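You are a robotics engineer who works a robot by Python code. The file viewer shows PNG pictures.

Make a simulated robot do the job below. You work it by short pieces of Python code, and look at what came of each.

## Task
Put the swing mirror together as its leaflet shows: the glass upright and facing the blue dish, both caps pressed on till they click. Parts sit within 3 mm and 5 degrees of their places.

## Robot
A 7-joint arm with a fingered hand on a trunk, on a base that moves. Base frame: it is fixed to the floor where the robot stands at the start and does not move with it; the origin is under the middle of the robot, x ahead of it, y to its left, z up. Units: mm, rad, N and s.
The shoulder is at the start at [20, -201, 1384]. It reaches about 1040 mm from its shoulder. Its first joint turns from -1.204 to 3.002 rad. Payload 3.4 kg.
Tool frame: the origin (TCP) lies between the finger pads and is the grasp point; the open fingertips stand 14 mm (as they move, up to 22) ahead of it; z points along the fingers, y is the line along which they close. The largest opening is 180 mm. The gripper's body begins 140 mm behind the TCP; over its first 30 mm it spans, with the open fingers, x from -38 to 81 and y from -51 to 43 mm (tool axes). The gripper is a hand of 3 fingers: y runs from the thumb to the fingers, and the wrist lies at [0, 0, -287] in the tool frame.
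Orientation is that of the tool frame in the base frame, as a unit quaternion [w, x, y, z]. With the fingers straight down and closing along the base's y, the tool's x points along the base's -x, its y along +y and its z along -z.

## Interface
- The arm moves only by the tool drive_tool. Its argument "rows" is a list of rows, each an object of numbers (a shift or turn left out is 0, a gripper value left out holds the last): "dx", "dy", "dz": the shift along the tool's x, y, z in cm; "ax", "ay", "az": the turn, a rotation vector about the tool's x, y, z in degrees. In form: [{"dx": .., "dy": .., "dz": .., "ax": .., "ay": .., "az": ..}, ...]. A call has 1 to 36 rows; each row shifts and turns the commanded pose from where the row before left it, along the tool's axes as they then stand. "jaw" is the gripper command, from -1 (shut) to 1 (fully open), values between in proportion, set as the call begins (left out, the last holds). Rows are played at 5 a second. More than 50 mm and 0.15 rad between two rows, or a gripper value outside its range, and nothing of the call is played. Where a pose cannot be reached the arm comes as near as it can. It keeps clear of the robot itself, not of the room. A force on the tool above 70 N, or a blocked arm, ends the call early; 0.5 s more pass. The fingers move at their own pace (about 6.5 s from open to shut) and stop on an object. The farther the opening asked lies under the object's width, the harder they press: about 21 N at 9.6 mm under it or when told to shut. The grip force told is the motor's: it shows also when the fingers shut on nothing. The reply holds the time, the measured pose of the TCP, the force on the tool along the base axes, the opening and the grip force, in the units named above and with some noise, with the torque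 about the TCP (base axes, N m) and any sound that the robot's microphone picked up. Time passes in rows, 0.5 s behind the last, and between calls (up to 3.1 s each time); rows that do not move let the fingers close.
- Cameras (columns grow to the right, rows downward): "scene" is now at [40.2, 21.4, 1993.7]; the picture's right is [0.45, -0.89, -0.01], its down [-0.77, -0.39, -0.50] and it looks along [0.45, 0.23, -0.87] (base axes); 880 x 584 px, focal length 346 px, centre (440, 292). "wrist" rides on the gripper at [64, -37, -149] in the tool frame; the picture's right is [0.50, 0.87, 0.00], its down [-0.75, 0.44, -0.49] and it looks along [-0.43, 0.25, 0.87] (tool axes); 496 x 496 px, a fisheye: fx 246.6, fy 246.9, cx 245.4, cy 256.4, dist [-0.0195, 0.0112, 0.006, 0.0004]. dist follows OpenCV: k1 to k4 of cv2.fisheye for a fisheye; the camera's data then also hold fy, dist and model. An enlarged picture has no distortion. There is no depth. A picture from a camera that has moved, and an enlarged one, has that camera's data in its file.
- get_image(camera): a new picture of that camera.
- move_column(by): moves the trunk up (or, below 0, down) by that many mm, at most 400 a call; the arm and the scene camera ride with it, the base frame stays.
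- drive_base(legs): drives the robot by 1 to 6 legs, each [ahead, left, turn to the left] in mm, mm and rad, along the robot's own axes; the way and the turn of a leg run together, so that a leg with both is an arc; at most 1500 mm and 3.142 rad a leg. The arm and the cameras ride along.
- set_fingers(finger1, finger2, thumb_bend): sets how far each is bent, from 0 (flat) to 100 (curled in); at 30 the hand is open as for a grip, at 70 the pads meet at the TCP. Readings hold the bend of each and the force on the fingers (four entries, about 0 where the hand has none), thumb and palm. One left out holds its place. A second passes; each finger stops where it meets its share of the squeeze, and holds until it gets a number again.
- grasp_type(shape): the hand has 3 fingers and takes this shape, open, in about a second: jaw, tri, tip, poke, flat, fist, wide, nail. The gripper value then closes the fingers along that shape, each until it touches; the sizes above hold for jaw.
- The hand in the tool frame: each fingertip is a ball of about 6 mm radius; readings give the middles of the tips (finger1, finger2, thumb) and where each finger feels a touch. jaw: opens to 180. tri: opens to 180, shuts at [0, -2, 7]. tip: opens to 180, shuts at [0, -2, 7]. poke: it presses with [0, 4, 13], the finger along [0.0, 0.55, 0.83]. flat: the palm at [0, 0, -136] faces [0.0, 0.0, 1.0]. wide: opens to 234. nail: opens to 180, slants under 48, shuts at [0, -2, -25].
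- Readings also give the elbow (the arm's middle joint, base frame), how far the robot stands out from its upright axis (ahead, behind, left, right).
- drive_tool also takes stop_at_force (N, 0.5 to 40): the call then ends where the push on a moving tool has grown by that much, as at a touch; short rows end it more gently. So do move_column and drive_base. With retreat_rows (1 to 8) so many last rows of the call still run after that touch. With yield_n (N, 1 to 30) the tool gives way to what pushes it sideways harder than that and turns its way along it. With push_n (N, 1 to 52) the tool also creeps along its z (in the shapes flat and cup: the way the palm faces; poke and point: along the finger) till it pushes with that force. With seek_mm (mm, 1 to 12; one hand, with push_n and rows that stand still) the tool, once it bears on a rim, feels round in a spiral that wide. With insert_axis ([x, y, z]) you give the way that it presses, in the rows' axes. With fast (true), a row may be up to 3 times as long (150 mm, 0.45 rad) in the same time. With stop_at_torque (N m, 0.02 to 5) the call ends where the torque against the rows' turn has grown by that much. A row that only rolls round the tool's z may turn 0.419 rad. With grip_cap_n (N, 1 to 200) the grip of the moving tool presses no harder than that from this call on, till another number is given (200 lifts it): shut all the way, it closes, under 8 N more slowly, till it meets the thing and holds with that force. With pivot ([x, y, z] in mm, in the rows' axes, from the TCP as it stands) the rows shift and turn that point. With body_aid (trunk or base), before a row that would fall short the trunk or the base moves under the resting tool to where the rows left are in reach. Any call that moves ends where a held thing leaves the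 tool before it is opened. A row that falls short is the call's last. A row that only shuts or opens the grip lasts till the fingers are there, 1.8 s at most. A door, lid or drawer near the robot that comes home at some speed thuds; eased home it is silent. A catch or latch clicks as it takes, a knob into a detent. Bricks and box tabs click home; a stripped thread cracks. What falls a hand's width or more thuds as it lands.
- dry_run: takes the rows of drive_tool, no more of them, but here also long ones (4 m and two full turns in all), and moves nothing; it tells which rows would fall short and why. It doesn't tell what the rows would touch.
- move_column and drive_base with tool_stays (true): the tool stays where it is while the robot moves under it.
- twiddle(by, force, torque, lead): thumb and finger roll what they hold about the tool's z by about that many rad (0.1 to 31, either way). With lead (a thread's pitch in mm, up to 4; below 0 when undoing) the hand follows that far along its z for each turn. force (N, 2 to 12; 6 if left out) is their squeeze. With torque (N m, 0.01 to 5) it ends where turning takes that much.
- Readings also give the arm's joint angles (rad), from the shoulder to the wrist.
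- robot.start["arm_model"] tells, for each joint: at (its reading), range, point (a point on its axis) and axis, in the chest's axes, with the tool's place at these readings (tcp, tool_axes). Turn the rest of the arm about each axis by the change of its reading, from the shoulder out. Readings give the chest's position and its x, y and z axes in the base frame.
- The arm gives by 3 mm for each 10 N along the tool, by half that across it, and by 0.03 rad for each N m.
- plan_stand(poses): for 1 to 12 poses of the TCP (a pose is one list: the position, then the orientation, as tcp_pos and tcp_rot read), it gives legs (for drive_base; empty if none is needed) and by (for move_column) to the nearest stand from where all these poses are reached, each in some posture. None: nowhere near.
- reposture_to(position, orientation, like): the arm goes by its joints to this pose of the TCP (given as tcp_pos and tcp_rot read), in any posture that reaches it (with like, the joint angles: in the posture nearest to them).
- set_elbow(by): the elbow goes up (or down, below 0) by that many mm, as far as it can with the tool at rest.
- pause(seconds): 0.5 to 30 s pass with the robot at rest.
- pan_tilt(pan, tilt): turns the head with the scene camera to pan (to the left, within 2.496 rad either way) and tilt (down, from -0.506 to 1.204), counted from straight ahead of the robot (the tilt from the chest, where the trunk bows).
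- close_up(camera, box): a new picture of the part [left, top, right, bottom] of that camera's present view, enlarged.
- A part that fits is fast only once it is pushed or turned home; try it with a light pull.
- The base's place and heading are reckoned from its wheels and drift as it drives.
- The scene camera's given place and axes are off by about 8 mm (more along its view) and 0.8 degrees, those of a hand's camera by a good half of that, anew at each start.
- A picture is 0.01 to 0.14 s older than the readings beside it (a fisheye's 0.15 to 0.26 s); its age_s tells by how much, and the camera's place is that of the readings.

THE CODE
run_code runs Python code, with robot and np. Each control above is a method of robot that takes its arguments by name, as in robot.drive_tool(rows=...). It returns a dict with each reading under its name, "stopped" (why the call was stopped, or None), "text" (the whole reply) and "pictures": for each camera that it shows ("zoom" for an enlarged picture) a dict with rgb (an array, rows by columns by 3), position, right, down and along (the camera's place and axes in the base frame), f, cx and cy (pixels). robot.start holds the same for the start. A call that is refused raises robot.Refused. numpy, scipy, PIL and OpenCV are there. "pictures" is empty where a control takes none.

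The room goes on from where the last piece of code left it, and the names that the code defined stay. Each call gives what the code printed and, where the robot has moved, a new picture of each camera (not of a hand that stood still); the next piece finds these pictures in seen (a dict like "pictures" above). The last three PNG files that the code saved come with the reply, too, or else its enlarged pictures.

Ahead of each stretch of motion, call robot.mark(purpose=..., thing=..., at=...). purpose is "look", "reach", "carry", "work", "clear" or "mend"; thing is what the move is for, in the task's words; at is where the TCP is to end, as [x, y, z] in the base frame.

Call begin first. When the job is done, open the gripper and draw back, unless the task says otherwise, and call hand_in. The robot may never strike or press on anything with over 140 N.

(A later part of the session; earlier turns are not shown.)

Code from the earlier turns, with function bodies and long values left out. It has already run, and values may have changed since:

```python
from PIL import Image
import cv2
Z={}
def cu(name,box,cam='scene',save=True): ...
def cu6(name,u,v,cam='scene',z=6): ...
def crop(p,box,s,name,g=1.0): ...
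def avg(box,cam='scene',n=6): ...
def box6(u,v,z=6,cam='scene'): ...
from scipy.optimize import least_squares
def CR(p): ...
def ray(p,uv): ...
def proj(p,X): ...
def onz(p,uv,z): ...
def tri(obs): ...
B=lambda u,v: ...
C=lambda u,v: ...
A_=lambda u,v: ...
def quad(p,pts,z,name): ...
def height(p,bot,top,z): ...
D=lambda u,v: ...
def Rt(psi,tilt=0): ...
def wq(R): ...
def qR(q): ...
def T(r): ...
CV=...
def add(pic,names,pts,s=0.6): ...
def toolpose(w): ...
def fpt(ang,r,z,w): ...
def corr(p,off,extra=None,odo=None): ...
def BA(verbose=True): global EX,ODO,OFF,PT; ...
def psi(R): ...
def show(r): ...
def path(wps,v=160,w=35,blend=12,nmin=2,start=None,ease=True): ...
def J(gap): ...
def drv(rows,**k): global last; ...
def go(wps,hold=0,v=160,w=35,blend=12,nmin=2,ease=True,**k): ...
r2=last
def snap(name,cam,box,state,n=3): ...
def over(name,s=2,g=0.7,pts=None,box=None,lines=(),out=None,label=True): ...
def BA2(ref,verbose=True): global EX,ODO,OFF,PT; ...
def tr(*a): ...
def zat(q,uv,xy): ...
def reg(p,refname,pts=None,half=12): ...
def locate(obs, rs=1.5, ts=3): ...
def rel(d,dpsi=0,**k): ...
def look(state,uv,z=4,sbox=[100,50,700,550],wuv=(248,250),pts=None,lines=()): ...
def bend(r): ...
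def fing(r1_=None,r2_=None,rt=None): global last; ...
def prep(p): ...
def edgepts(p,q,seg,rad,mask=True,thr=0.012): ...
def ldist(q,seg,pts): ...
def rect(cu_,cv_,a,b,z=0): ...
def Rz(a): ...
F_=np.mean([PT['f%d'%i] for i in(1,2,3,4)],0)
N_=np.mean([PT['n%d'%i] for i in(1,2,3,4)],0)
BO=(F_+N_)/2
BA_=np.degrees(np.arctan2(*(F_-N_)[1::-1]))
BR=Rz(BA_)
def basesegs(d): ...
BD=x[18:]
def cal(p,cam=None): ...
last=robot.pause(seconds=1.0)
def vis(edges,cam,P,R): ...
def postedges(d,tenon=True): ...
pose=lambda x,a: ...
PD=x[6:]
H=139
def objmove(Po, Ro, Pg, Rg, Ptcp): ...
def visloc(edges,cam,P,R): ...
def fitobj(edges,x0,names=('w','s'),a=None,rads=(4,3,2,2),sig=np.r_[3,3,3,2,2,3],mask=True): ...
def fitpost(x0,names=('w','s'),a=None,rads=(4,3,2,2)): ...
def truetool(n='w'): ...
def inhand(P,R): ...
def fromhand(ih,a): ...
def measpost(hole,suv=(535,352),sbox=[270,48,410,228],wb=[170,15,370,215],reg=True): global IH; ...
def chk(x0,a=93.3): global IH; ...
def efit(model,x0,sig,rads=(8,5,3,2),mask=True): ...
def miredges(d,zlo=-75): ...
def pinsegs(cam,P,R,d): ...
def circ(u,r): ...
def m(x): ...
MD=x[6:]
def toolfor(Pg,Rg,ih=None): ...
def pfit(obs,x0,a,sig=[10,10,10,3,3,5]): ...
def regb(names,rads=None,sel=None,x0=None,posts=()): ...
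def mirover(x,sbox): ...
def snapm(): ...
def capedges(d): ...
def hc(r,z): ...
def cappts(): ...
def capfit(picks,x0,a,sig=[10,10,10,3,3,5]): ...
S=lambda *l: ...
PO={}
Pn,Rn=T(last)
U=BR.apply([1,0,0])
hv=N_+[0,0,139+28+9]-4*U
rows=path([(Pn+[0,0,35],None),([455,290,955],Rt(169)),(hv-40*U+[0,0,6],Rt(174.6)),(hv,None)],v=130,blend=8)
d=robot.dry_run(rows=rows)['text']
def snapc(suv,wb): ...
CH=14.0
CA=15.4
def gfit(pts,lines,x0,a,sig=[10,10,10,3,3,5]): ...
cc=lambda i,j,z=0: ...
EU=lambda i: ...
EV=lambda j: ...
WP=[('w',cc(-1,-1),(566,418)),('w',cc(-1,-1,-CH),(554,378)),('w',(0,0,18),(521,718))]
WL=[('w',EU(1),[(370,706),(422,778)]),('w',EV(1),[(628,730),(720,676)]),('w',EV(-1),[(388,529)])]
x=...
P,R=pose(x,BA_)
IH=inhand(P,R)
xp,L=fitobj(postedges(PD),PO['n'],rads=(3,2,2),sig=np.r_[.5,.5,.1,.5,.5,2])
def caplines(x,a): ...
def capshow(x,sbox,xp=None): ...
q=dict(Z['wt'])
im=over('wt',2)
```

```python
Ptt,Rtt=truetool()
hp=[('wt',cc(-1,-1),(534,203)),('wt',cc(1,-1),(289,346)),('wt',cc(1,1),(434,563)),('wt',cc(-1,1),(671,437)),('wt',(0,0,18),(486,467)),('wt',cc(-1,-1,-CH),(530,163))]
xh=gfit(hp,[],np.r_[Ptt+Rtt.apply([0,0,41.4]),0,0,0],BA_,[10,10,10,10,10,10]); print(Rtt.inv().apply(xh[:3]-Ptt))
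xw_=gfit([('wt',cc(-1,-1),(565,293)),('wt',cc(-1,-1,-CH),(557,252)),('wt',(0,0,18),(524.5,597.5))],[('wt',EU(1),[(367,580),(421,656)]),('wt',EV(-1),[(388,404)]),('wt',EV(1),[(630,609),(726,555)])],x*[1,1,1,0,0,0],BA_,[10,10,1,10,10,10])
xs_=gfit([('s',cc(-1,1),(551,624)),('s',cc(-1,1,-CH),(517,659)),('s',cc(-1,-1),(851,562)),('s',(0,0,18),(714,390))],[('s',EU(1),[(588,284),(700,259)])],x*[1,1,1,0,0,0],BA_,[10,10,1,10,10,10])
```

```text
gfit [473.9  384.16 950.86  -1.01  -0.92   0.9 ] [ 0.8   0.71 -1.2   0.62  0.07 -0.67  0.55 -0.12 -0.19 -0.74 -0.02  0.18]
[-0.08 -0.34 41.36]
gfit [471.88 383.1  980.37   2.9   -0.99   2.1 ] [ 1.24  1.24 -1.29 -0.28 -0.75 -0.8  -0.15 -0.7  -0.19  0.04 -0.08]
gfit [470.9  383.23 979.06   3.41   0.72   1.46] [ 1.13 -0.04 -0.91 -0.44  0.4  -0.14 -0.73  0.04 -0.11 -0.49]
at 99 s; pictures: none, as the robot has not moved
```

```python
x=np.r_[471.6,383.4,979.1,3.2,-0.3,1.5]; P,R=pose(x,BA_); IH=inhand(P,R); Pt=truetool()[0]
go([objmove(P,R,N_+[0,0,H+CH+2.5],BR,Pt)],v=25,w=6,hold=3)
def meascap(h,suv,wb,sbox):
    snapc(suv,wb); regb(['s'],sel=range(8)); regb(['w','wB'],sel=range(8),rads=(8,5,3,2,2))
    xp,L=fitobj([e for e in postedges(PD) if e[0][2]<100],np.r_[h,0,0,0],rads=(4,3,2,2),sig=np.r_[.5,.5,.1,.5,.5,2])
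    x=fromhand(IH,BA_); P,R=pose(x,BA_); Pp,Rp=pose(xp,BA_)
    e=P+R.apply([0,0,-CH])-Pp-Rp.apply([0,0,H]); print('cap',x,'mouth - post top: xyz',e,'uv',BR.inv().apply(e))
    capshow(x,sbox,xp); return x,e
x,e=meascap(N_,(540,360),[130,120,370,360],(330,320))
```

```text
t 101.0 pos [478.7 389.  980. ] psi 173.11 z-axis(mrad) [ -1.73 -52.3 ] F [0.1, 0.0, -1.1] M [0.0, 0.01, 0.01] gap 17.0 grip 14.7 ff [15.5, 14.3, 0.1, 0.0, 12.0, 0.0] stopped None
  tips [[13.6, 8.7, 6.7], [-10.8, 6.5, 7.3], [0.0, -11.4, 6.0]] q [1.258, 0.738, -1.557, 2.201, 1.276, -1.602, -1.255] elbow [448.4, 39.4, 1282.5] trunk [-488.0, 54.0]
   {'mean force': [-0.27, -0.18, -0.41], 'touch': [[9.8, 6.2, 6.0], [-7.7, 6.1, 6.1], [-0.5, -7.5, 6.7]], "joints allow a turn about the tool's z of": [4.363, -1.745]}
  n 105 median px 0.24 inl 0.93 sd [0.58 0.54 0.51 0.67 0.73 0.52]
reg ['s'] [-0.41  0.14  1.69 -0.63 -0.81  0.53]
  n 163 median px 0.47 inl 0.98 sd [1.79 1.8  0.76 0.61 0.57 0.29]
reg ['w', 'wB'] [ 1.55 -1.37  0.99 -1.31 -0.73  1.3 ]
  n 96 median px 0.25 inl 0.94 sd [0.11 0.1  0.07 0.1  0.11 0.17]
obj [477.47 386.34 813.58   0.07  -0.13   0.21]
cap [476.8  386.81 968.48   0.1   -0.39   0.01] mouth - post top: xyz [-0.25  0.68  1.91] uv [0.41 0.6  1.91]
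at 101 s; pictures: scene, wrist, a.png
```

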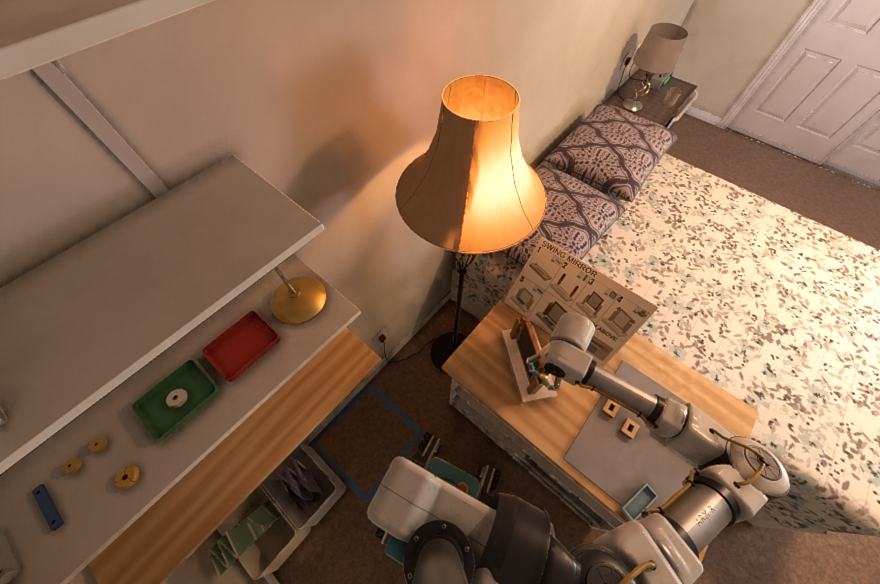

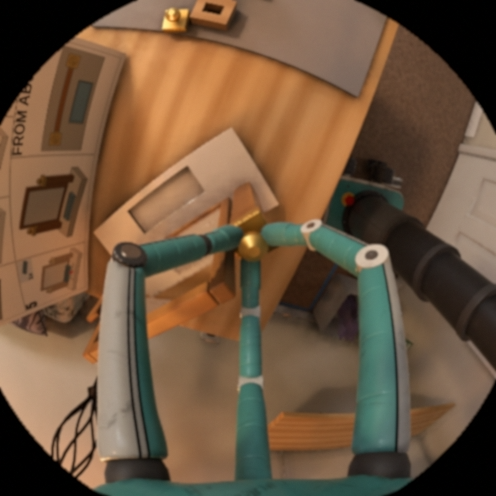

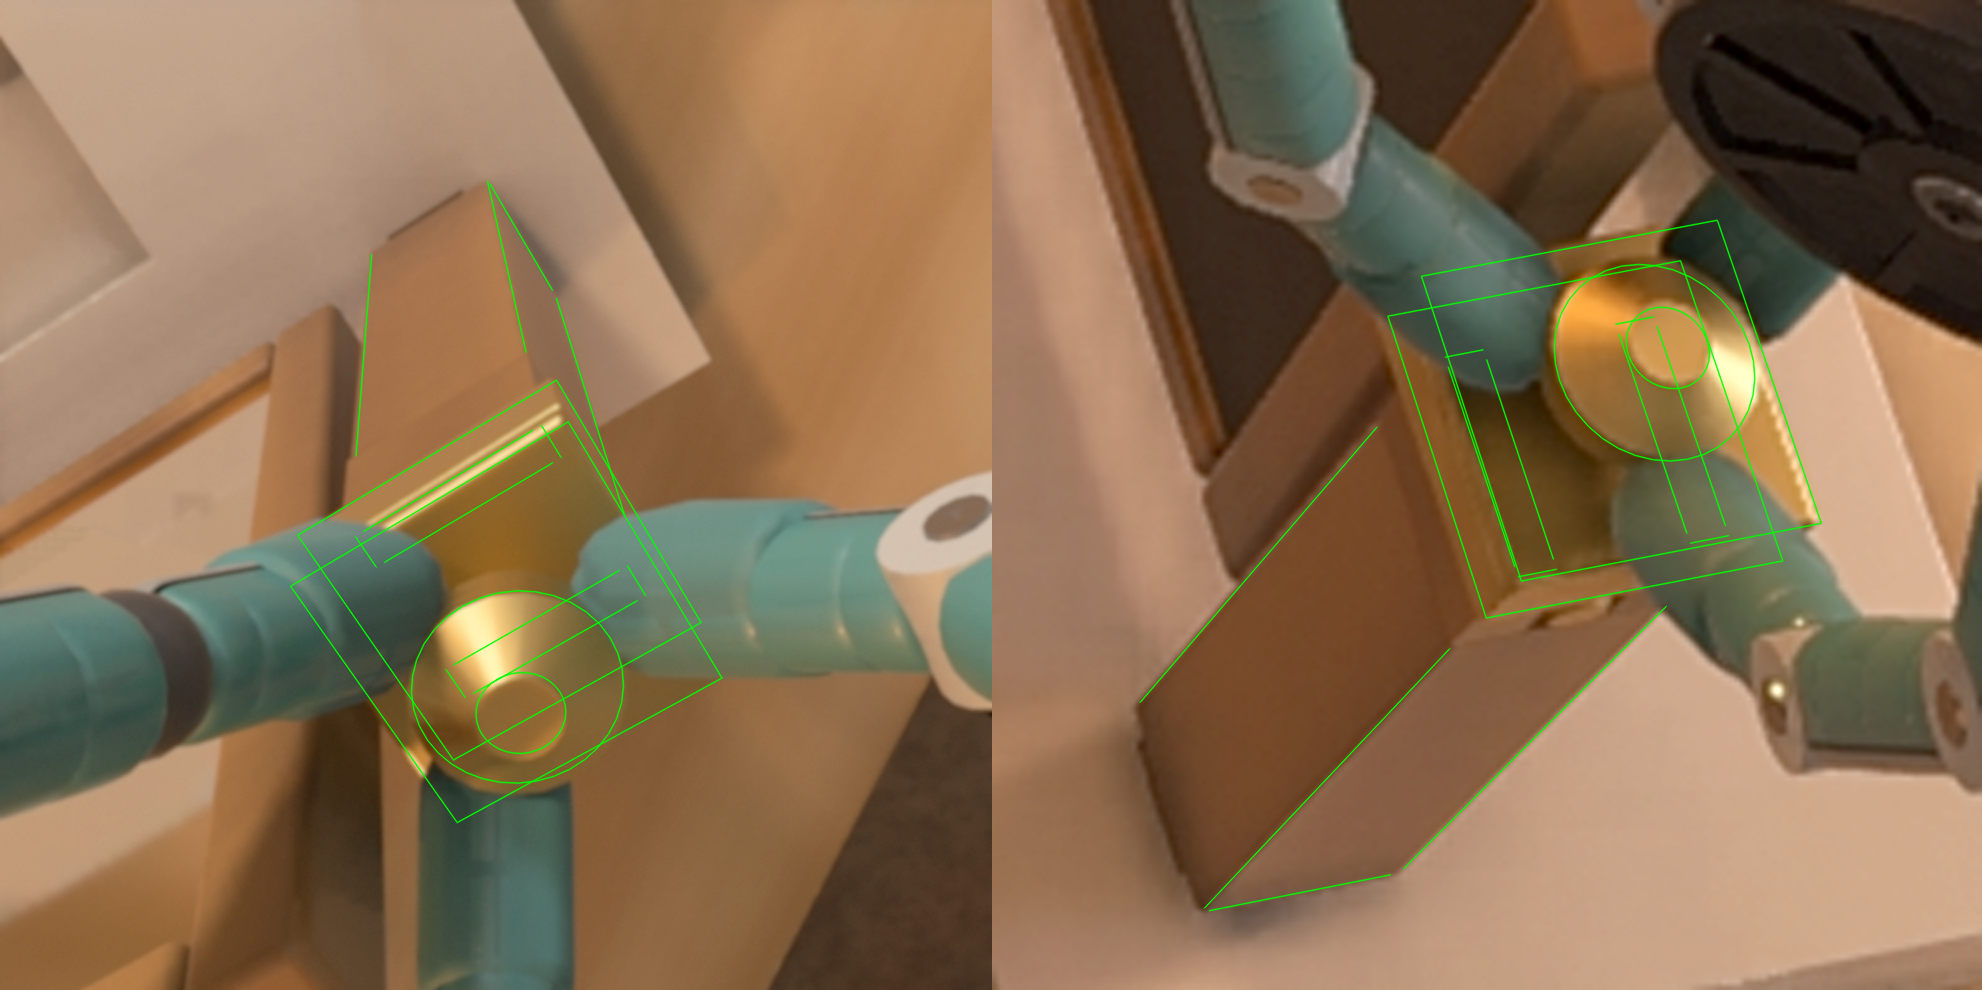

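```python
Pn,Rn=T(last)
rows=path([(Pn+[0.2,-0.9,0],None)],v=20,nmin=1,ease=False)+path([(Pn+[0,0,-14],None)],v=10,ease=False)
drv(rows,stop_at_force=5); print(last['text'][-300:])
x,e=meascap(N_,(540,360),[130,120,370,360],(330,320))
```

```text
t 103.3 pos [478.6 386.1 969.3] psi 173.27 z-axis(mrad) [ -5.65 -47.83] F [0.6, 1.1, 3.6] M [0.07, 0.01, -0.01] gap 17.1 grip 21.6 ff [20.7, 23.6, 0.1, 0.0, 16.6, 0.1] stopped None
  tips [[13.0, 6.9, 6.3], [-10.8, 6.7, 6.1], [0.5, -11.5, 6.1]] q [1.237, 0.742, -1.569, 2.194, 1.246, -1.585, -1.262] elbow [452.1, 35.7, 1282.9] trunk [-488.0, 54.0]
   {'touch': [[10.4, 6.0, 5.3], [-9.4, 5.0, 7.5], [-0.3, -8.4, 5.0]], "joints allow a turn about the tool's z of": [4.363, -1.745], 'heard': 'snap'}
5]
trunk travel left (down, up): [-488.0, 54.0]
robot x, y, heading: [21.1, 363.6, 0.303]
stands out: [511.0, 259.0, 256.0, 510.0]
chest position: [27.2, 358.1, 1382.4]
chest axes: [[0.954, 0.2996, -0.0041], [-0.2996, 0.9541, 0.0036], [0.005, -0.0022, 1.0]]
head pan, tilt: [0.464, 1.045]
heard: snap
  n 103 median px 0.23 inl 0.92 sd [0.58 0.54 0.52 0.67 0.73 0.52]
reg ['s'] [-0.25  0.13  1.58 -0.57 -0.8   0.51]
  n 163 median px 0.31 inl 0.93 sd [1.77 1.76 0.74 0.58 0.54 0.27]
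reg ['w', 'wB'] [ 1.59 -1.26  0.04 -1.54 -0.5   1.83]
  n 104 median px 0.29 inl 0.94 sd [0.11 0.1  0.07 0.1  0.09 0.18]
obj [477.31 386.26 813.58   0.55   0.08  -0.34]
cap [476.45 385.4  956.72   0.15  -0.49   0.04] mouth - post top: xyz [-0.94  0.52 -9.85] uv [-0.12  1.07 -9.85]
at 103 s; pictures: scene, wrist, a.png
```

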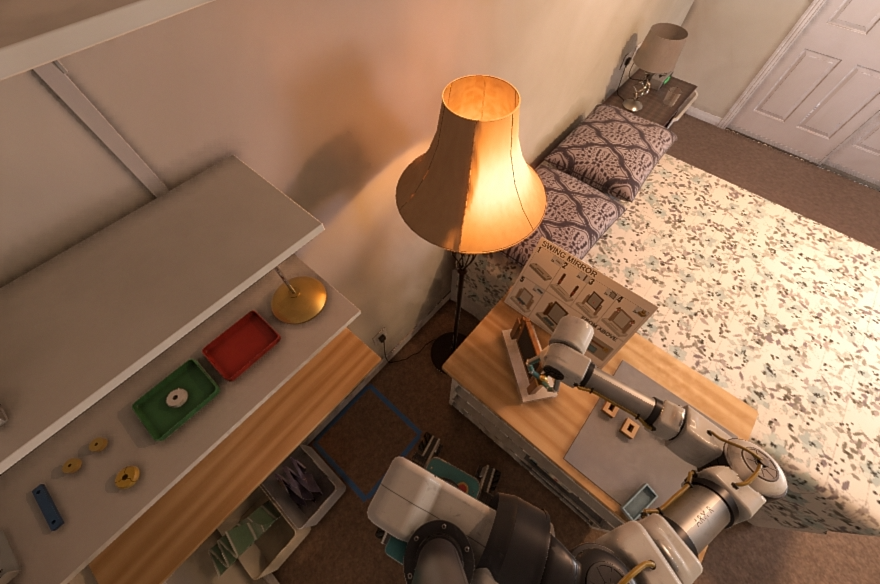

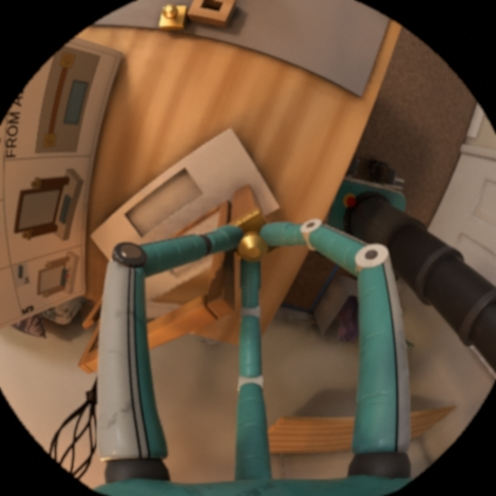

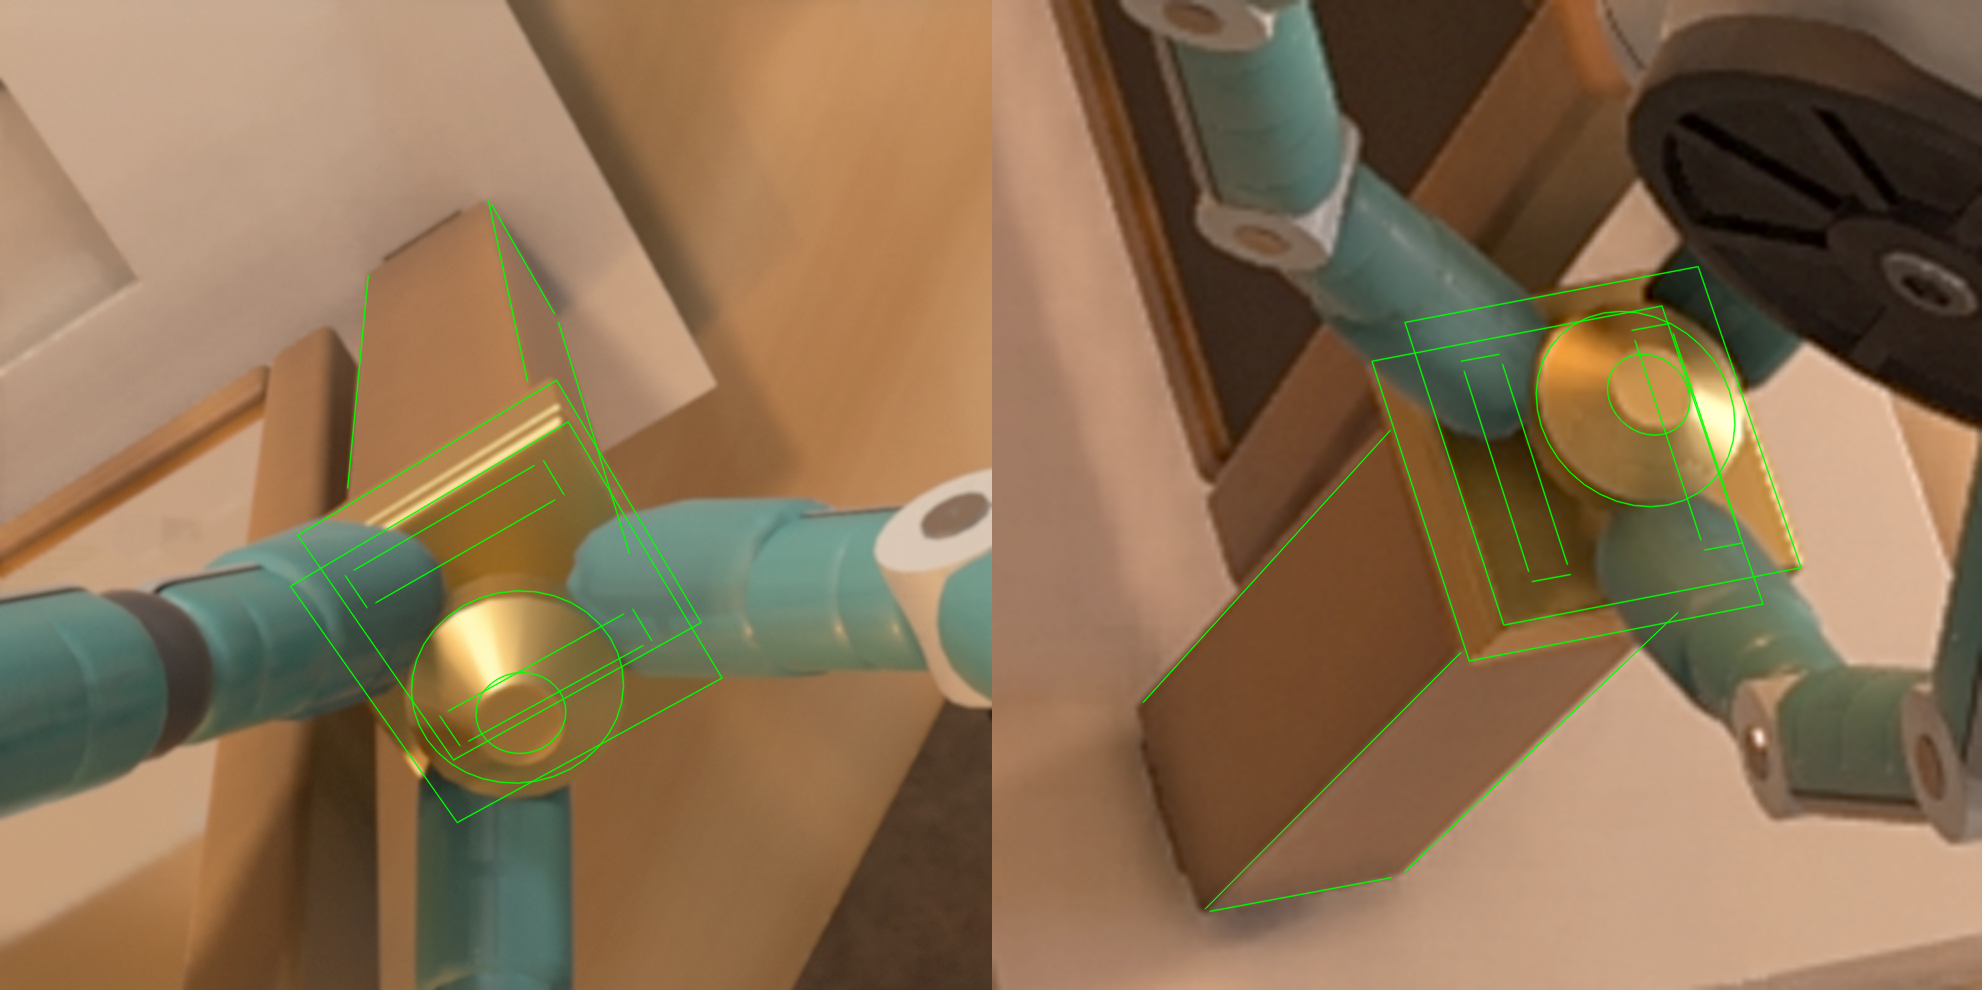

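```python
robot.mark(purpose='work',thing='first cap',at=[479,386,968])
rel([0,0.5,4],v=10,ease=False,hold=3)
x,e=meascap(N_,(540,360),[130,120,370,360],(330,320))
rel([0,0,-7],v=10,ease=False,stop_at_force=14)
```

```text
t 104.6 pos [480.4 387.1 968.7] psi 173.20 z-axis(mrad) [ -3.19 -53.6 ] F [0.1, 0.0, -2.5] M [-0.04, -0.03, -0.04] gap 16.0 grip 21.3 ff [20.2, 18.9, 0.1, 0.0, 15.3, 0.1] stopped None
  tips [[11.7, 7.9, 6.2], [-11.6, 6.5, 7.0], [-0.2, -11.4, 6.3]] q [1.239, 0.738, -1.567, 2.192, 1.251, -1.588, -1.26] elbow [449.2, 37.9, 1281.1] trunk [-488.0, 54.0]
   {'mean force': [0.12, 0.04, -2.44], 'touch': [[9.7, 5.9, 5.7], [-8.3, 6.2, 6.4], [0.8, -8.2, 6.0]], "joints allow a turn about the tool's z of": [4.363, -1.745]}
  n 98 median px 0.05 inl 0.91 sd [0.59 0.54 0.53 0.67 0.73 0.52]
reg ['s'] [-0.26  0.27  1.52 -0.4  -0.76  0.3 ]
  n 164 median px 0.47 inl 0.93 sd [1.81 1.81 0.78 0.58 0.56 0.29]
reg ['w', 'wB'] [ 1.27 -1.9   1.53 -0.38 -0.72  1.3 ]
  n 103 median px 0.27 inl 0.98 sd [0.11 0.1  0.07 0.1  0.09 0.18]
obj [476.96 386.47 813.58   0.52   0.29   0.09]
cap [476.6  385.64 957.8    0.03  -0.4   -0.01] mouth - post top: xyz [-0.98  0.43 -8.77] uv [-0.21  1.05 -8.77]
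t 105.9 pos [479.  388.8 967.6] psi 173.27 z-axis(mrad) [ -0.   -48.16] F [0.6, 0.7, 6.8] M [0.17, 0.02, -0.03] gap 16.1 grip 20.8 ff [20.0, 27.5, 0.1, 0.0, 16.3, 0.0] stopped None
  tips [[11.7, 7.9, 6.2], [-10.3, 7.3, 6.1], [-0.2, -11.4, 6.3]] q [1.234, 0.742, -1.569, 2.19, 1.244, -1.581, -1.264] elbow [449.1, 36.5, 1280.5] trunk [-488.0, 54.0]
   {'touch': [[9.8, 5.4, 5.5], [-9.9, 4.6, 8.3], [-0.3, -8.9, 6.3]], "joints allow a turn about the tool's z of": [4.363, -1.745]}
at 106 s; pictures: scene, wrist, a.png
```

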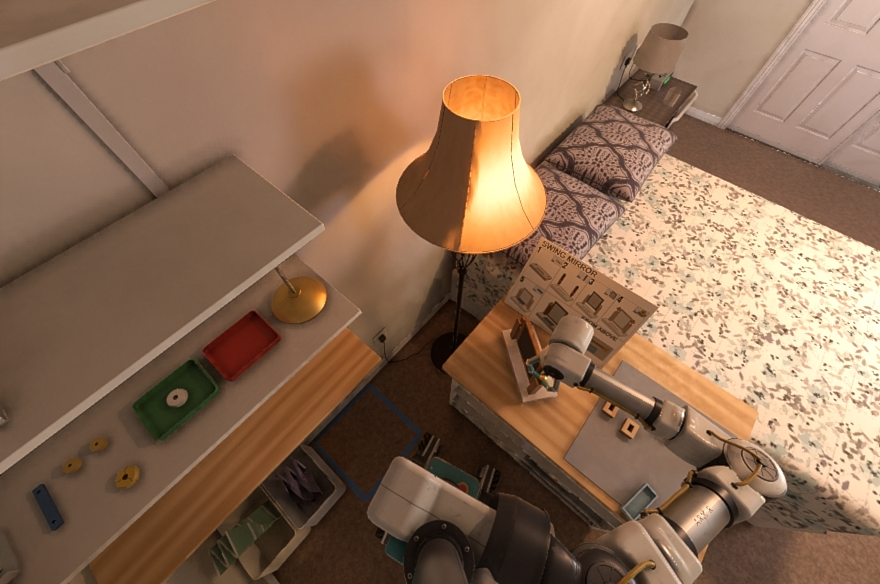

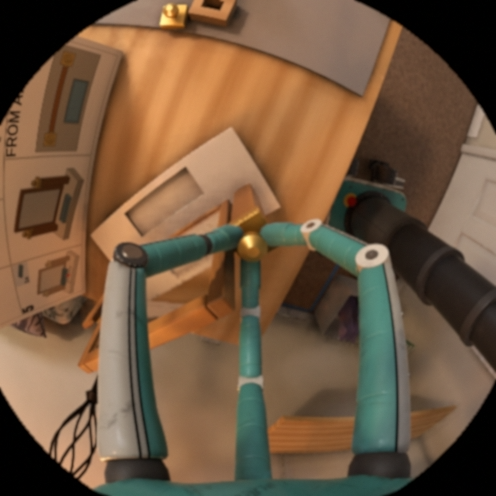

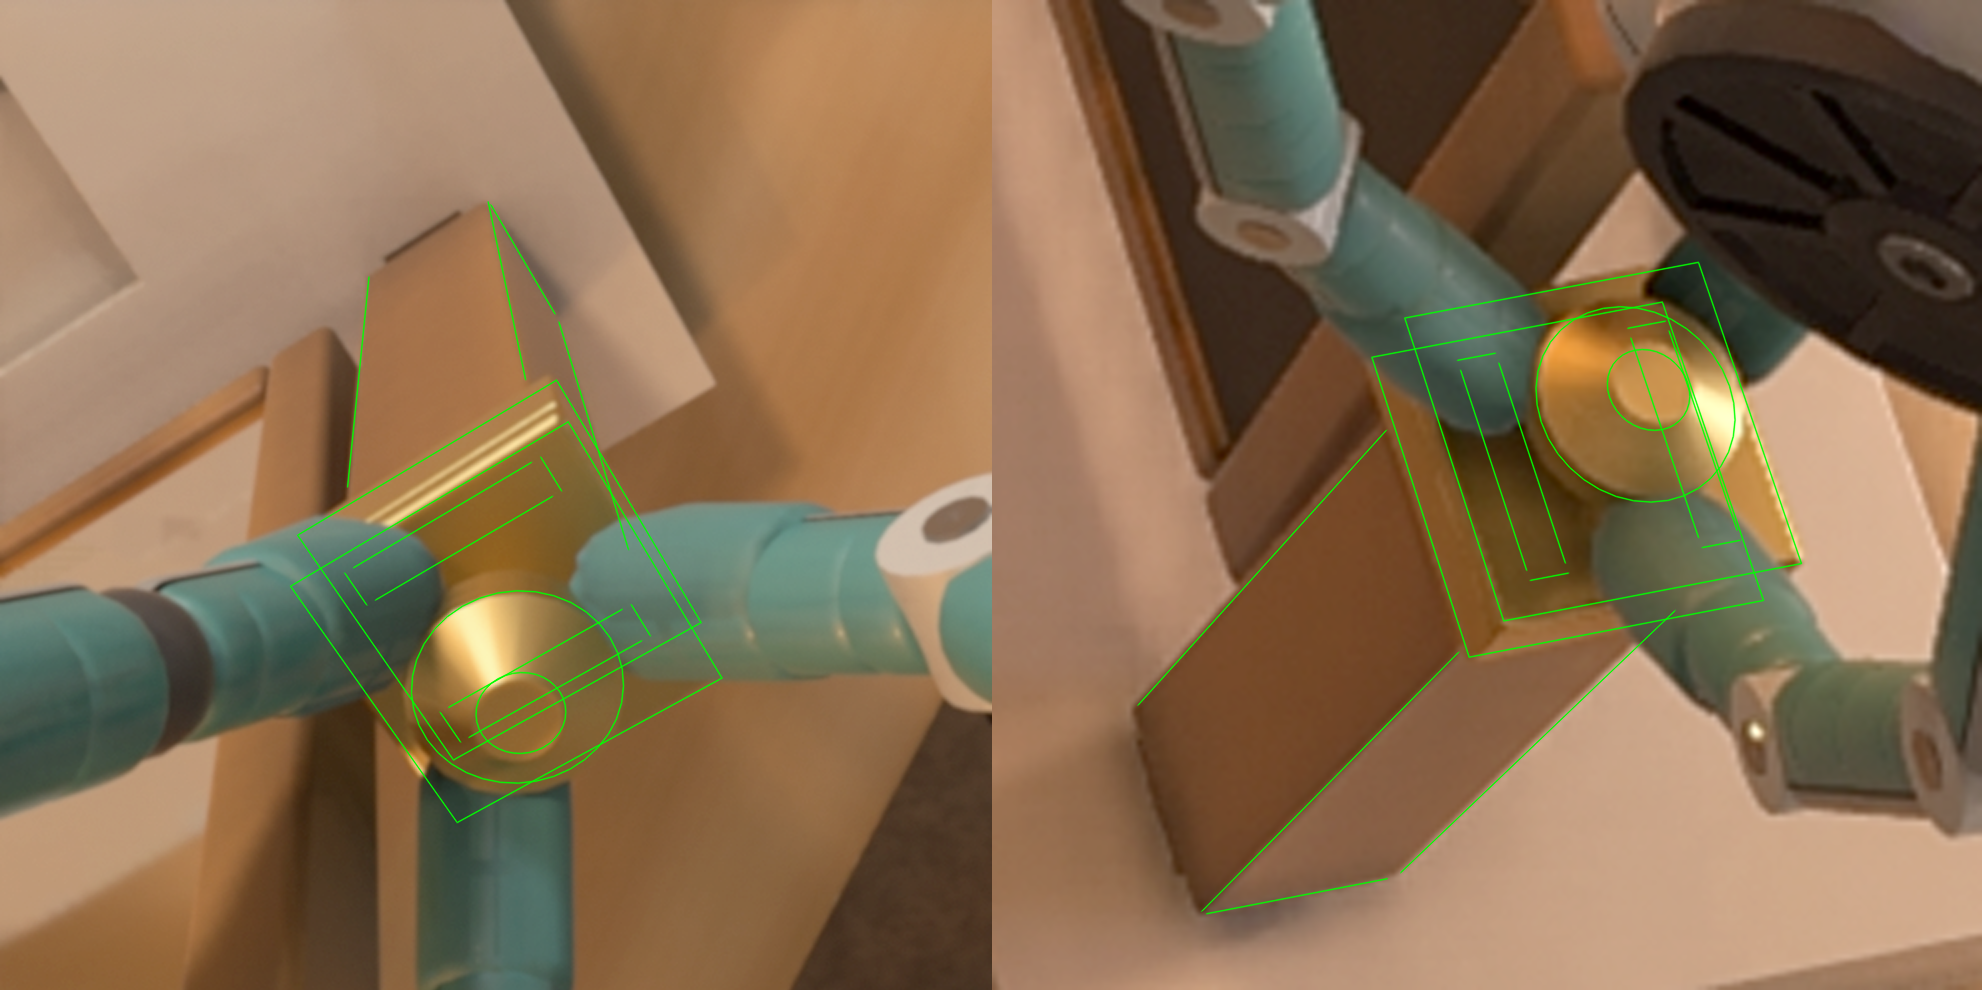

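```python
sc=robot.get_image(camera='scene')['pictures']['scene']
l0=corr(Z['leaf'],OFF['s'],None,ODO[0]); s1=corr(sc,OFF['s'])
LT=tri([(l0,(709,200)),(s1,(657.5,305))]); LB=tri([(l0,(613,548)),(corr(r2['pictures']['scene'],OFF['s']),(599.5,367.5))]) if r2['pictures'] else None
print(LT,LB,onz(l0,(613,548),785),onz(l0,(152,384),785),onz(l0,(190,34),LT[0][2]))
robot.mark(purpose='clear',thing='first cap',at=[479,387,1010])
drv([{'dz':-0.3}]+[{'dz':0}]*4,jaw=J(37))
if last['finger_gap']>32 and max(last['finger forces'])<1:
    Pn,Rn=T(last)
    rows=path([(Pn+[0,0,38],None),(Pn+[-4,-22,62],Rt(170)),([640,200,960],Rt(112)),([665.2,189.6,880],Rt(105)),([665.2,189.6,846],None)],v=140,w=38,blend=7)
    d=robot.dry_run(rows=rows)['text']; print(len(rows),d)
    if d.startswith('every'):
        robot.mark(purpose='reach',thing='second cap',at=[665,190,819])
        drv(rows+[{'dz':0}]*2)
        snap('w','w',box6(250,240,4,'wrist'),0,2); snap('s','s',box6(615,390),0,2); snap('sb','s',box6(540,360),0,2)
        xs=regb(['sb'],sel=range(8)); Z['s']['q']=corr(Z['s'],OFF['s'],xs)
        xc=np.r_[665.2,189.6,805,0,0,0]
        Image.fromarray(np.hstack([over('w',2,lines=caplines(xc,15)[:4]),over('s',4,box=[290,180,538,428],lines=caplines(xc,15)[:4])])).save('a.png')
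        xm=np.r_[BO+[0,0,119],0,0,0]; P,R=pose(xm,BA_)
        over('sb',3,box=[200,0,620,520],lines=vis(miredges(MD,-100),cal(Z['sb']),P,R),out='b')
```

```text
(array([ 885.34,  267.27, 1032.28]), array([1.8, 1.8])) None [724.69 253.77 785.  ] [695.34 673.68 785.  ] [ 857.7   692.75 1032.28]
t 107.5 pos [479.3 387.2 968.1] psi 173.27 z-axis(mrad) [ -1.49 -49.49] F [-0.1, -1.7, 5.1] M [0.1, 0.03, 0.03] gap 38.8 grip 0.1 ff [0.0, 5.3, 0.0, 0.1, 0.0, 0.1] stopped None
  tips [[21.0, 12.8, 6.4], [-21.6, 13.0, 5.4], [-0.2, -24.8, 7.4]] q [1.236, 0.742, -1.567, 2.19, 1.248, -1.585, -1.265] elbow [449.9, 39.7, 1283.2] trunk [-488.0, 54.0]
   {'mean force': [-0.29, -0.67, 3.47], 'touch': [None, [-24.3, 9.5, 13.7], None], "joints allow a turn about the tool's z of": [4.363, -1.745]}
at 108 s; pictures: scene, wrist
```

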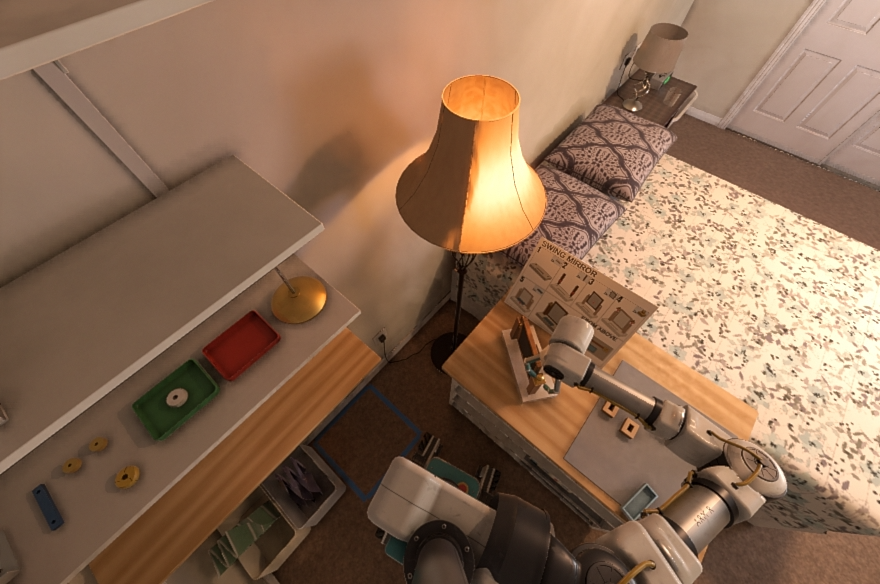

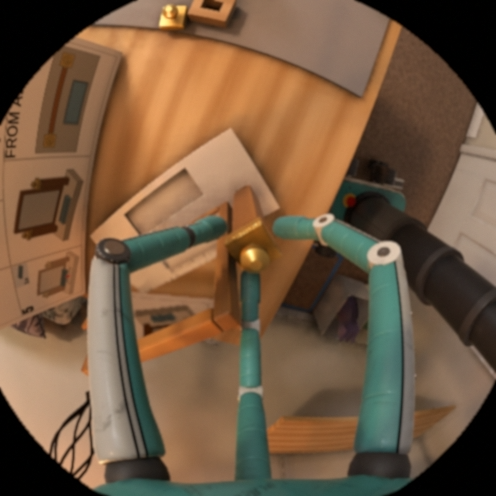

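```python
Pn,Rn=T(last)
rows=path([(Pn+[0,-1,42],None),(Pn+[-4,-22,66],Rt(170)),([640,200,960],Rt(112)),([665.2,189.6,880],Rt(105)),([665.2,189.6,848],None)],v=140,w=38,blend=7)
d=robot.dry_run(rows=rows)['text']; print(len(rows),d)
if d.startswith('every'):
    robot.mark(purpose='reach',thing='second cap',at=[665,190,819])
    drv(rows+[{'dz':0}]*2)
    snap('w','w',box6(250,240,4,'wrist'),0,2); snap('s','s',box6(615,390),0,2); snap('sb','s',box6(540,360),0,2)
    xs=regb(['sb'],sel=range(8)); Z['s']['q']=corr(Z['s'],OFF['s'],xs)
    xc=np.r_[665.2,189.6,805,0,0,0]
    Image.fromarray(np.hstack([over('w',2,lines=caplines(xc,15)[:4]),over('s',4,box=[290,180,538,428],lines=caplines(xc,15)[:4])])).save('a.png')
    xm=np.r_[BO+[0,0,119],0,0,0]; P,R=pose(xm,BA_)
    over('sb',3,box=[200,0,620,520],lines=vis(miredges(MD,-100),cal(Z['sb']),P,R)+caplines(np.r_[N_+[0,0,143],0,0,0],BA_)[:4],out='b')
```

```text
18 every row is in reach
fingertips at the last pose, as now bent (base frame): [[641.0, 197.0, 840.0], [682.0, 208.0, 841.0], [671.0, 165.0, 840.0]]
t 111.8 pos [666.3 188.  846.4] psi 104.95 z-axis(mrad) [-1.46 -4.23] F [0.6, 0.2, 0.4] M [-0.02, 0.01, -0.02] gap 37.2 grip 0.0 ff [0.1, 0.0, 0.1, 0.0, 0.0, 0.0] stopped None
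  tips [[21.0, 12.8, 6.4], [-22.2, 12.7, 8.3], [-0.2, -24.8, 7.4]] q [1.049, 0.939, -1.48, 1.595, 1.237, -1.255, -0.827] elbow [400.4, -36.0, 1260.2] trunk [-488.0, 54.0]
   {'mean force': [0.29, 0.23, 0.06], "joints allow a turn about the tool's z of": [5.236, -2.094]}
  n 112 median px 0.25 inl 0.96 sd [0.58 0.54 0.5  0.67 0.73 0.52]
reg ['sb'] [-0.41  0.1   1.84 -0.63 -0.79  0.64]
at 112 s; pictures: scene, wrist, a.png, b.png
```

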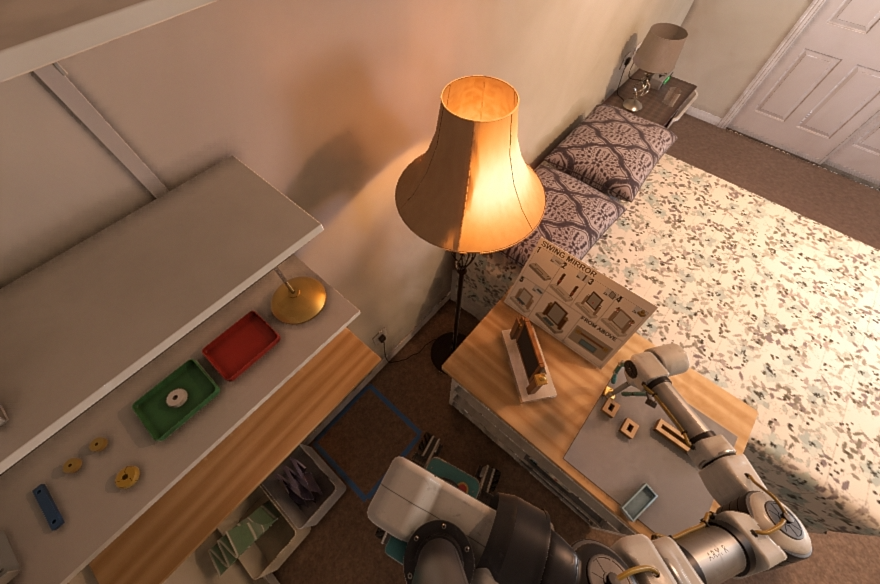

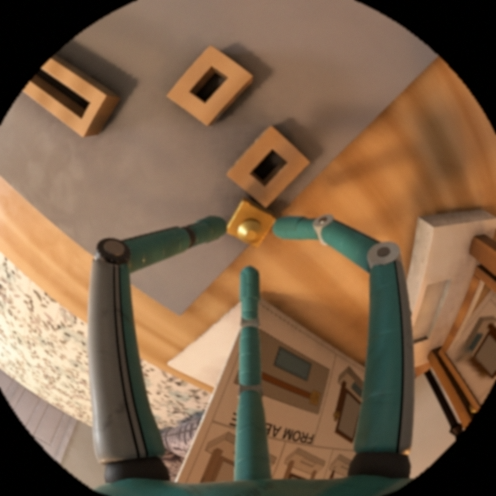

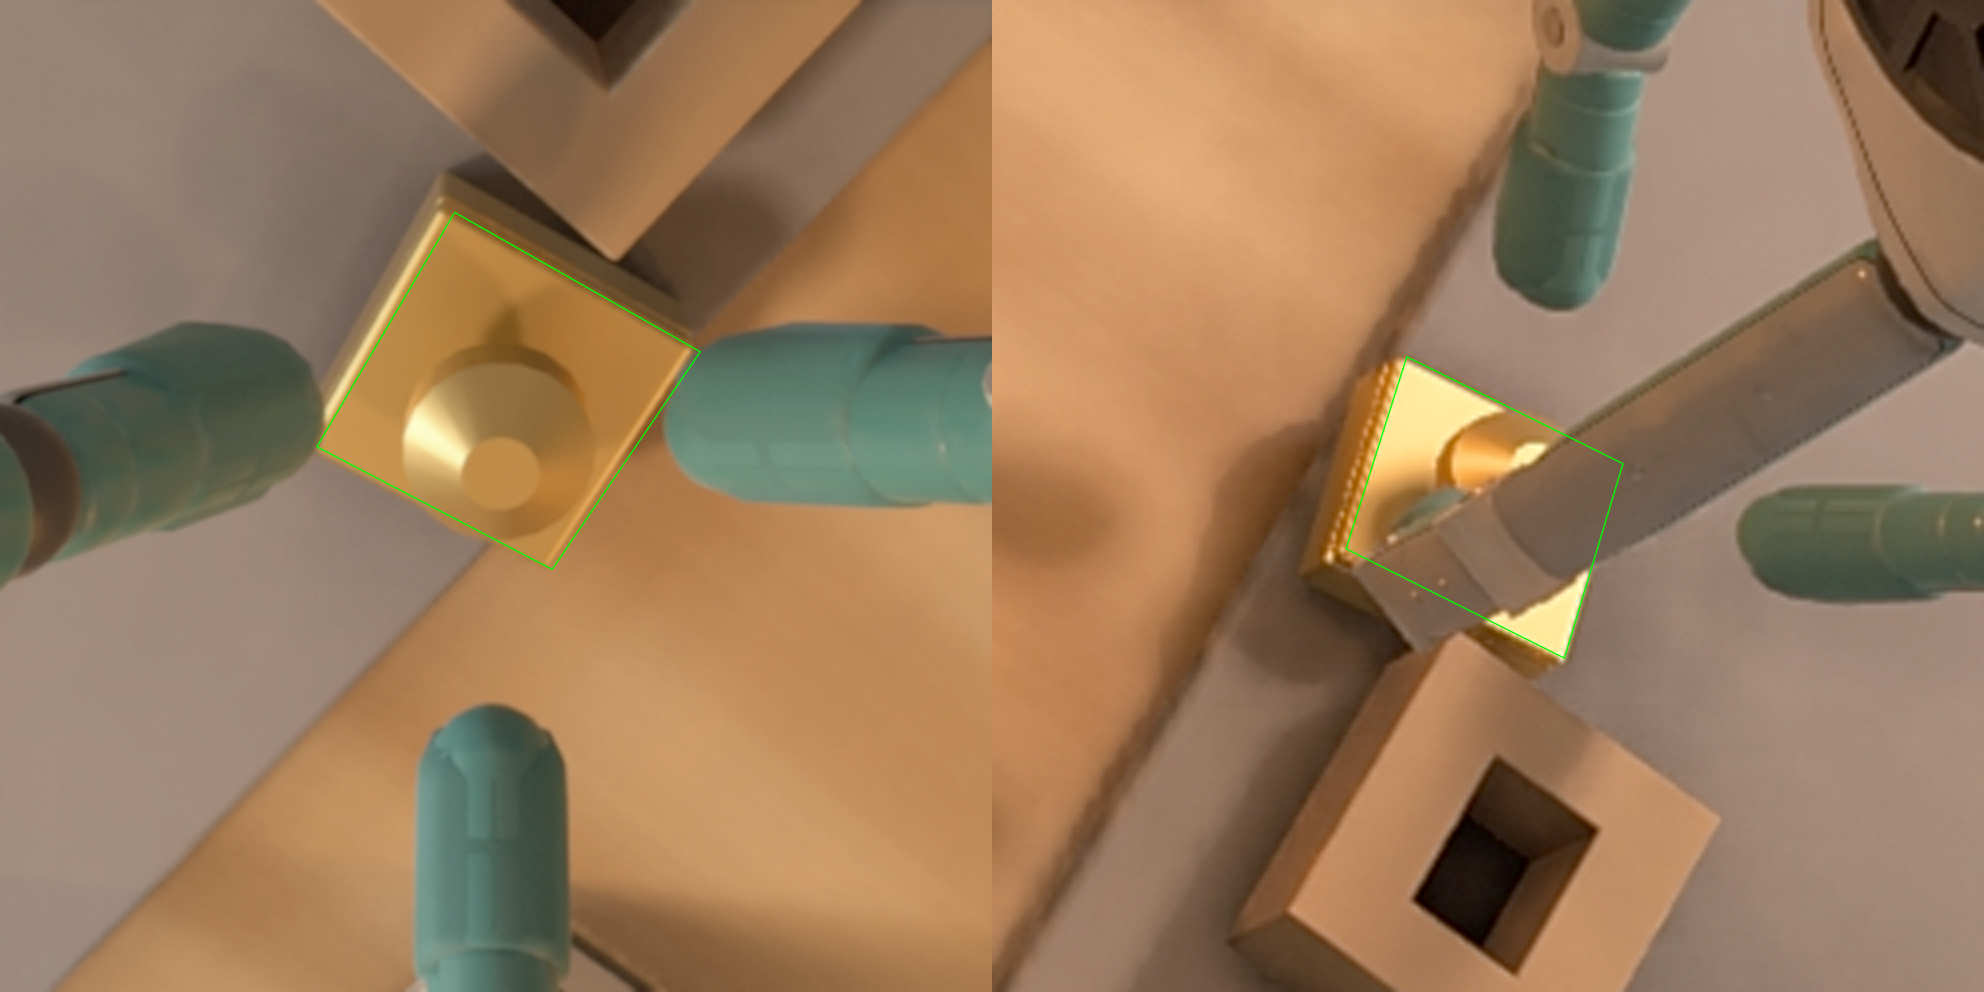

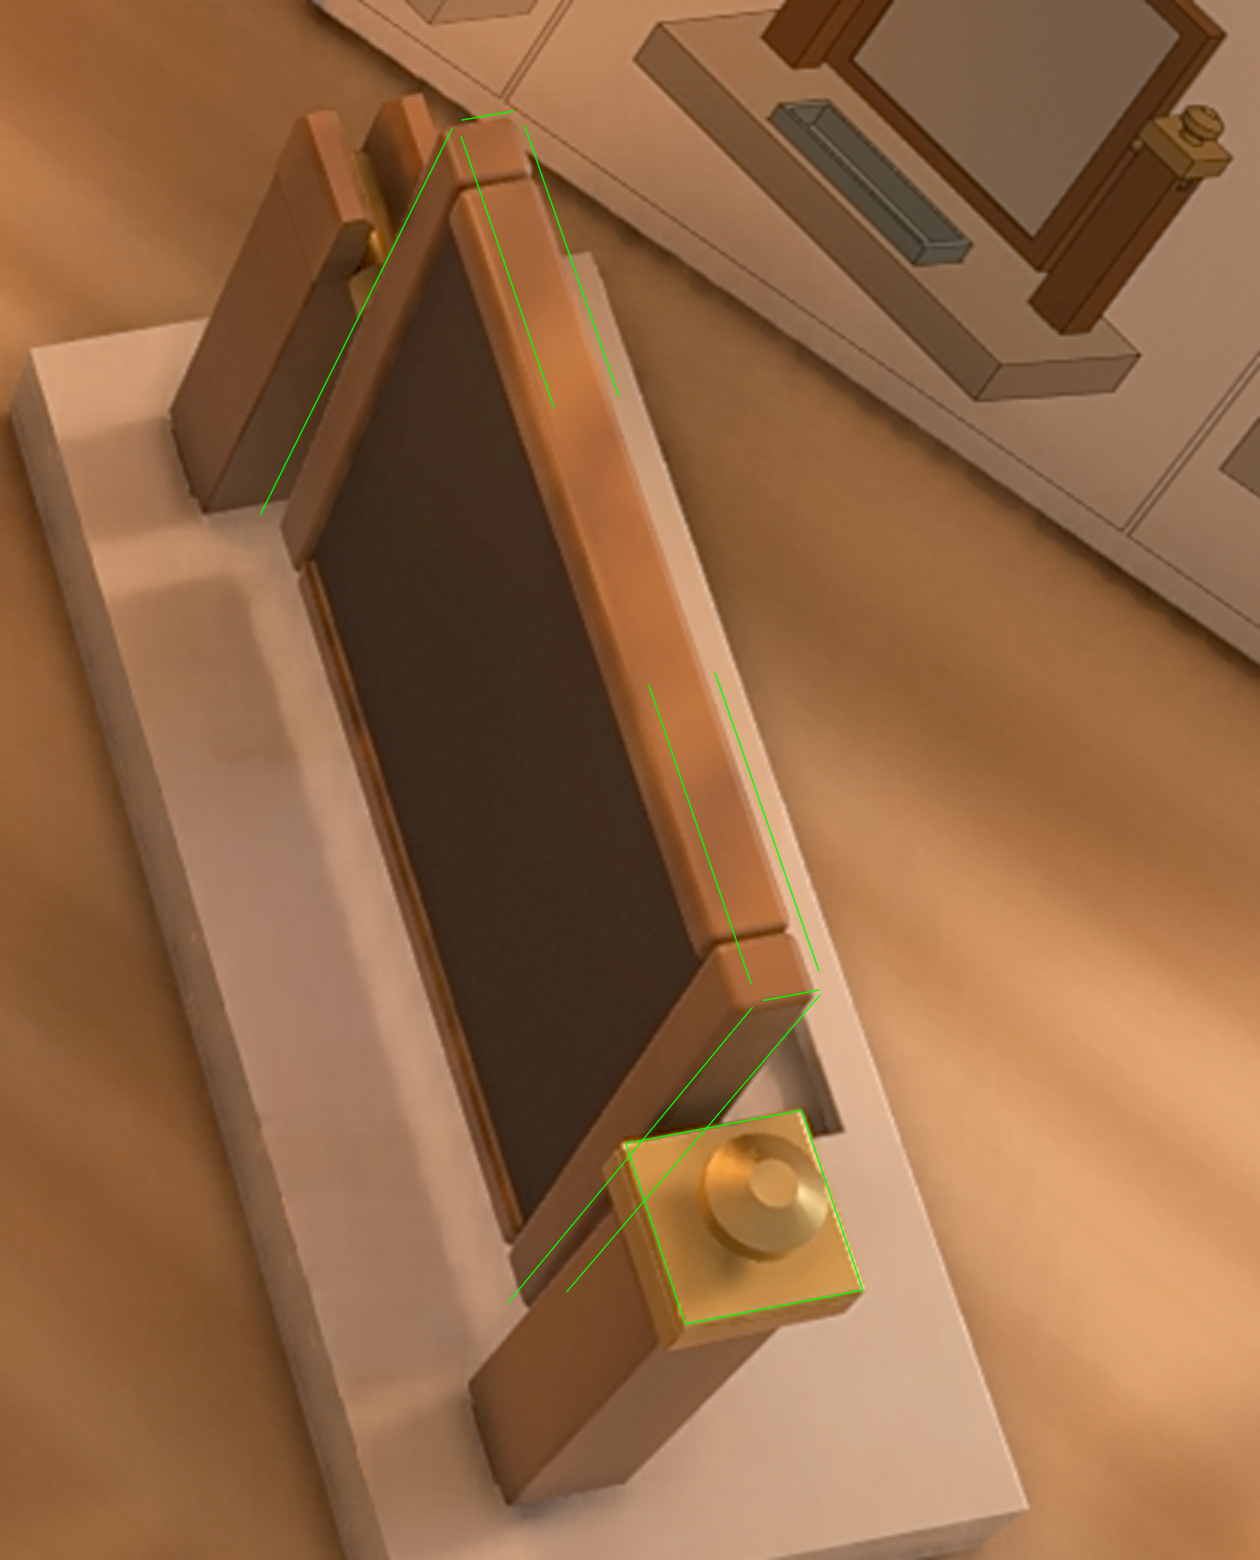

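```python
x=capfit({'w':([(448,212),(697,349),(551,570),(316,447)],(500,473)),'s':(S((1405,356),(1567,660)),None)},xc,15,[10,10,10,.3,.3,5])
P,R=pose(x,15); IH=inhand(P,R); Pt=truetool()[0]; print(IH[0],Pt); xc=x
Pn,Rn=T(last)
go([(Pn+P+[0,0,14.5]-Pt,Rt(105+x[5]))],v=50,jaw=J(31),stop_at_force=4)
if last['stopped'] is None:
    drv([{'dz':0}]*7,jaw=-1)
snap('w','w',box6(250,240,4,'wrist'),0,2); snap('s','s',box6(615,390),0,2); Z['s']['q']=corr(Z['s'],OFF['s'],xs)
Image.fromarray(np.hstack([over('w',2,lines=caplines(xc,15)[:4]),over('s',4,box=[290,180,538,428],lines=caplines(xc,15)[:4])])).save('a.png')
```

```text
pfit [665.58 189.36 804.9    0.11   0.39   0.69] [ 0.06  0.89 -0.66  0.77 -0.22 -0.48 -1.07  0.87  2.14 -2.15  0.68  0.22  0.44 -0.76]
[-0.2   2.27 42.58] [665.98 187.28 847.48]
t 113.5 pos [665.3 191.1 818.5] psi 105.74 z-axis(mrad) [-3.41 -4.51] F [0.5, -0.1, -0.3] M [0.01, -0.01, -0.03] gap 31.0 grip 0.1 ff [0.0, 0.1, 0.0, 0.0, 0.0, 0.1] stopped None
  tips [[19.4, 10.3, 7.6], [-18.4, 11.3, 7.7], [0.2, -22.1, 6.9]] q [1.03, 0.906, -1.513, 1.541, 1.229, -1.201, -0.85] elbow [400.6, -25.3, 1247.4] trunk [-488.0, 54.0]
   {"joints allow a turn about the tool's z of": [4.014, -2.094]}
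t 115.9 pos [665.3 191.2 818.4] psi 105.74 z-axis(mrad) [-1.71 -2.25] F [0.0, -0.8, -0.4] M [-0.03, 0.0, -0.03] gap 16.2 grip 13.8 ff [13.6, 16.1, 0.1, 0.0, 15.0, 0.0] stopped None
  tips [[12.3, 6.9, 5.6], [-10.9, 6.9, 7.6], [0.5, -12.2, 5.7]] q [1.03, 0.906, -1.513, 1.541, 1.227, -1.199, -0.85] elbow [400.6, -25.3, 1247.4] trunk [-488.0, 54.0]
   {'mean force': [-0.1, -0.04, 0.18], 'touch': [[9.1, 4.9, 6.0], [-9.1, 5.3, 7.2], [0.2, -10.3, 6.1]], "joints allow a turn about the tool's z of": [4.014, -2.094]}
at 116 s; pictures: scene, wrist, a.png
```

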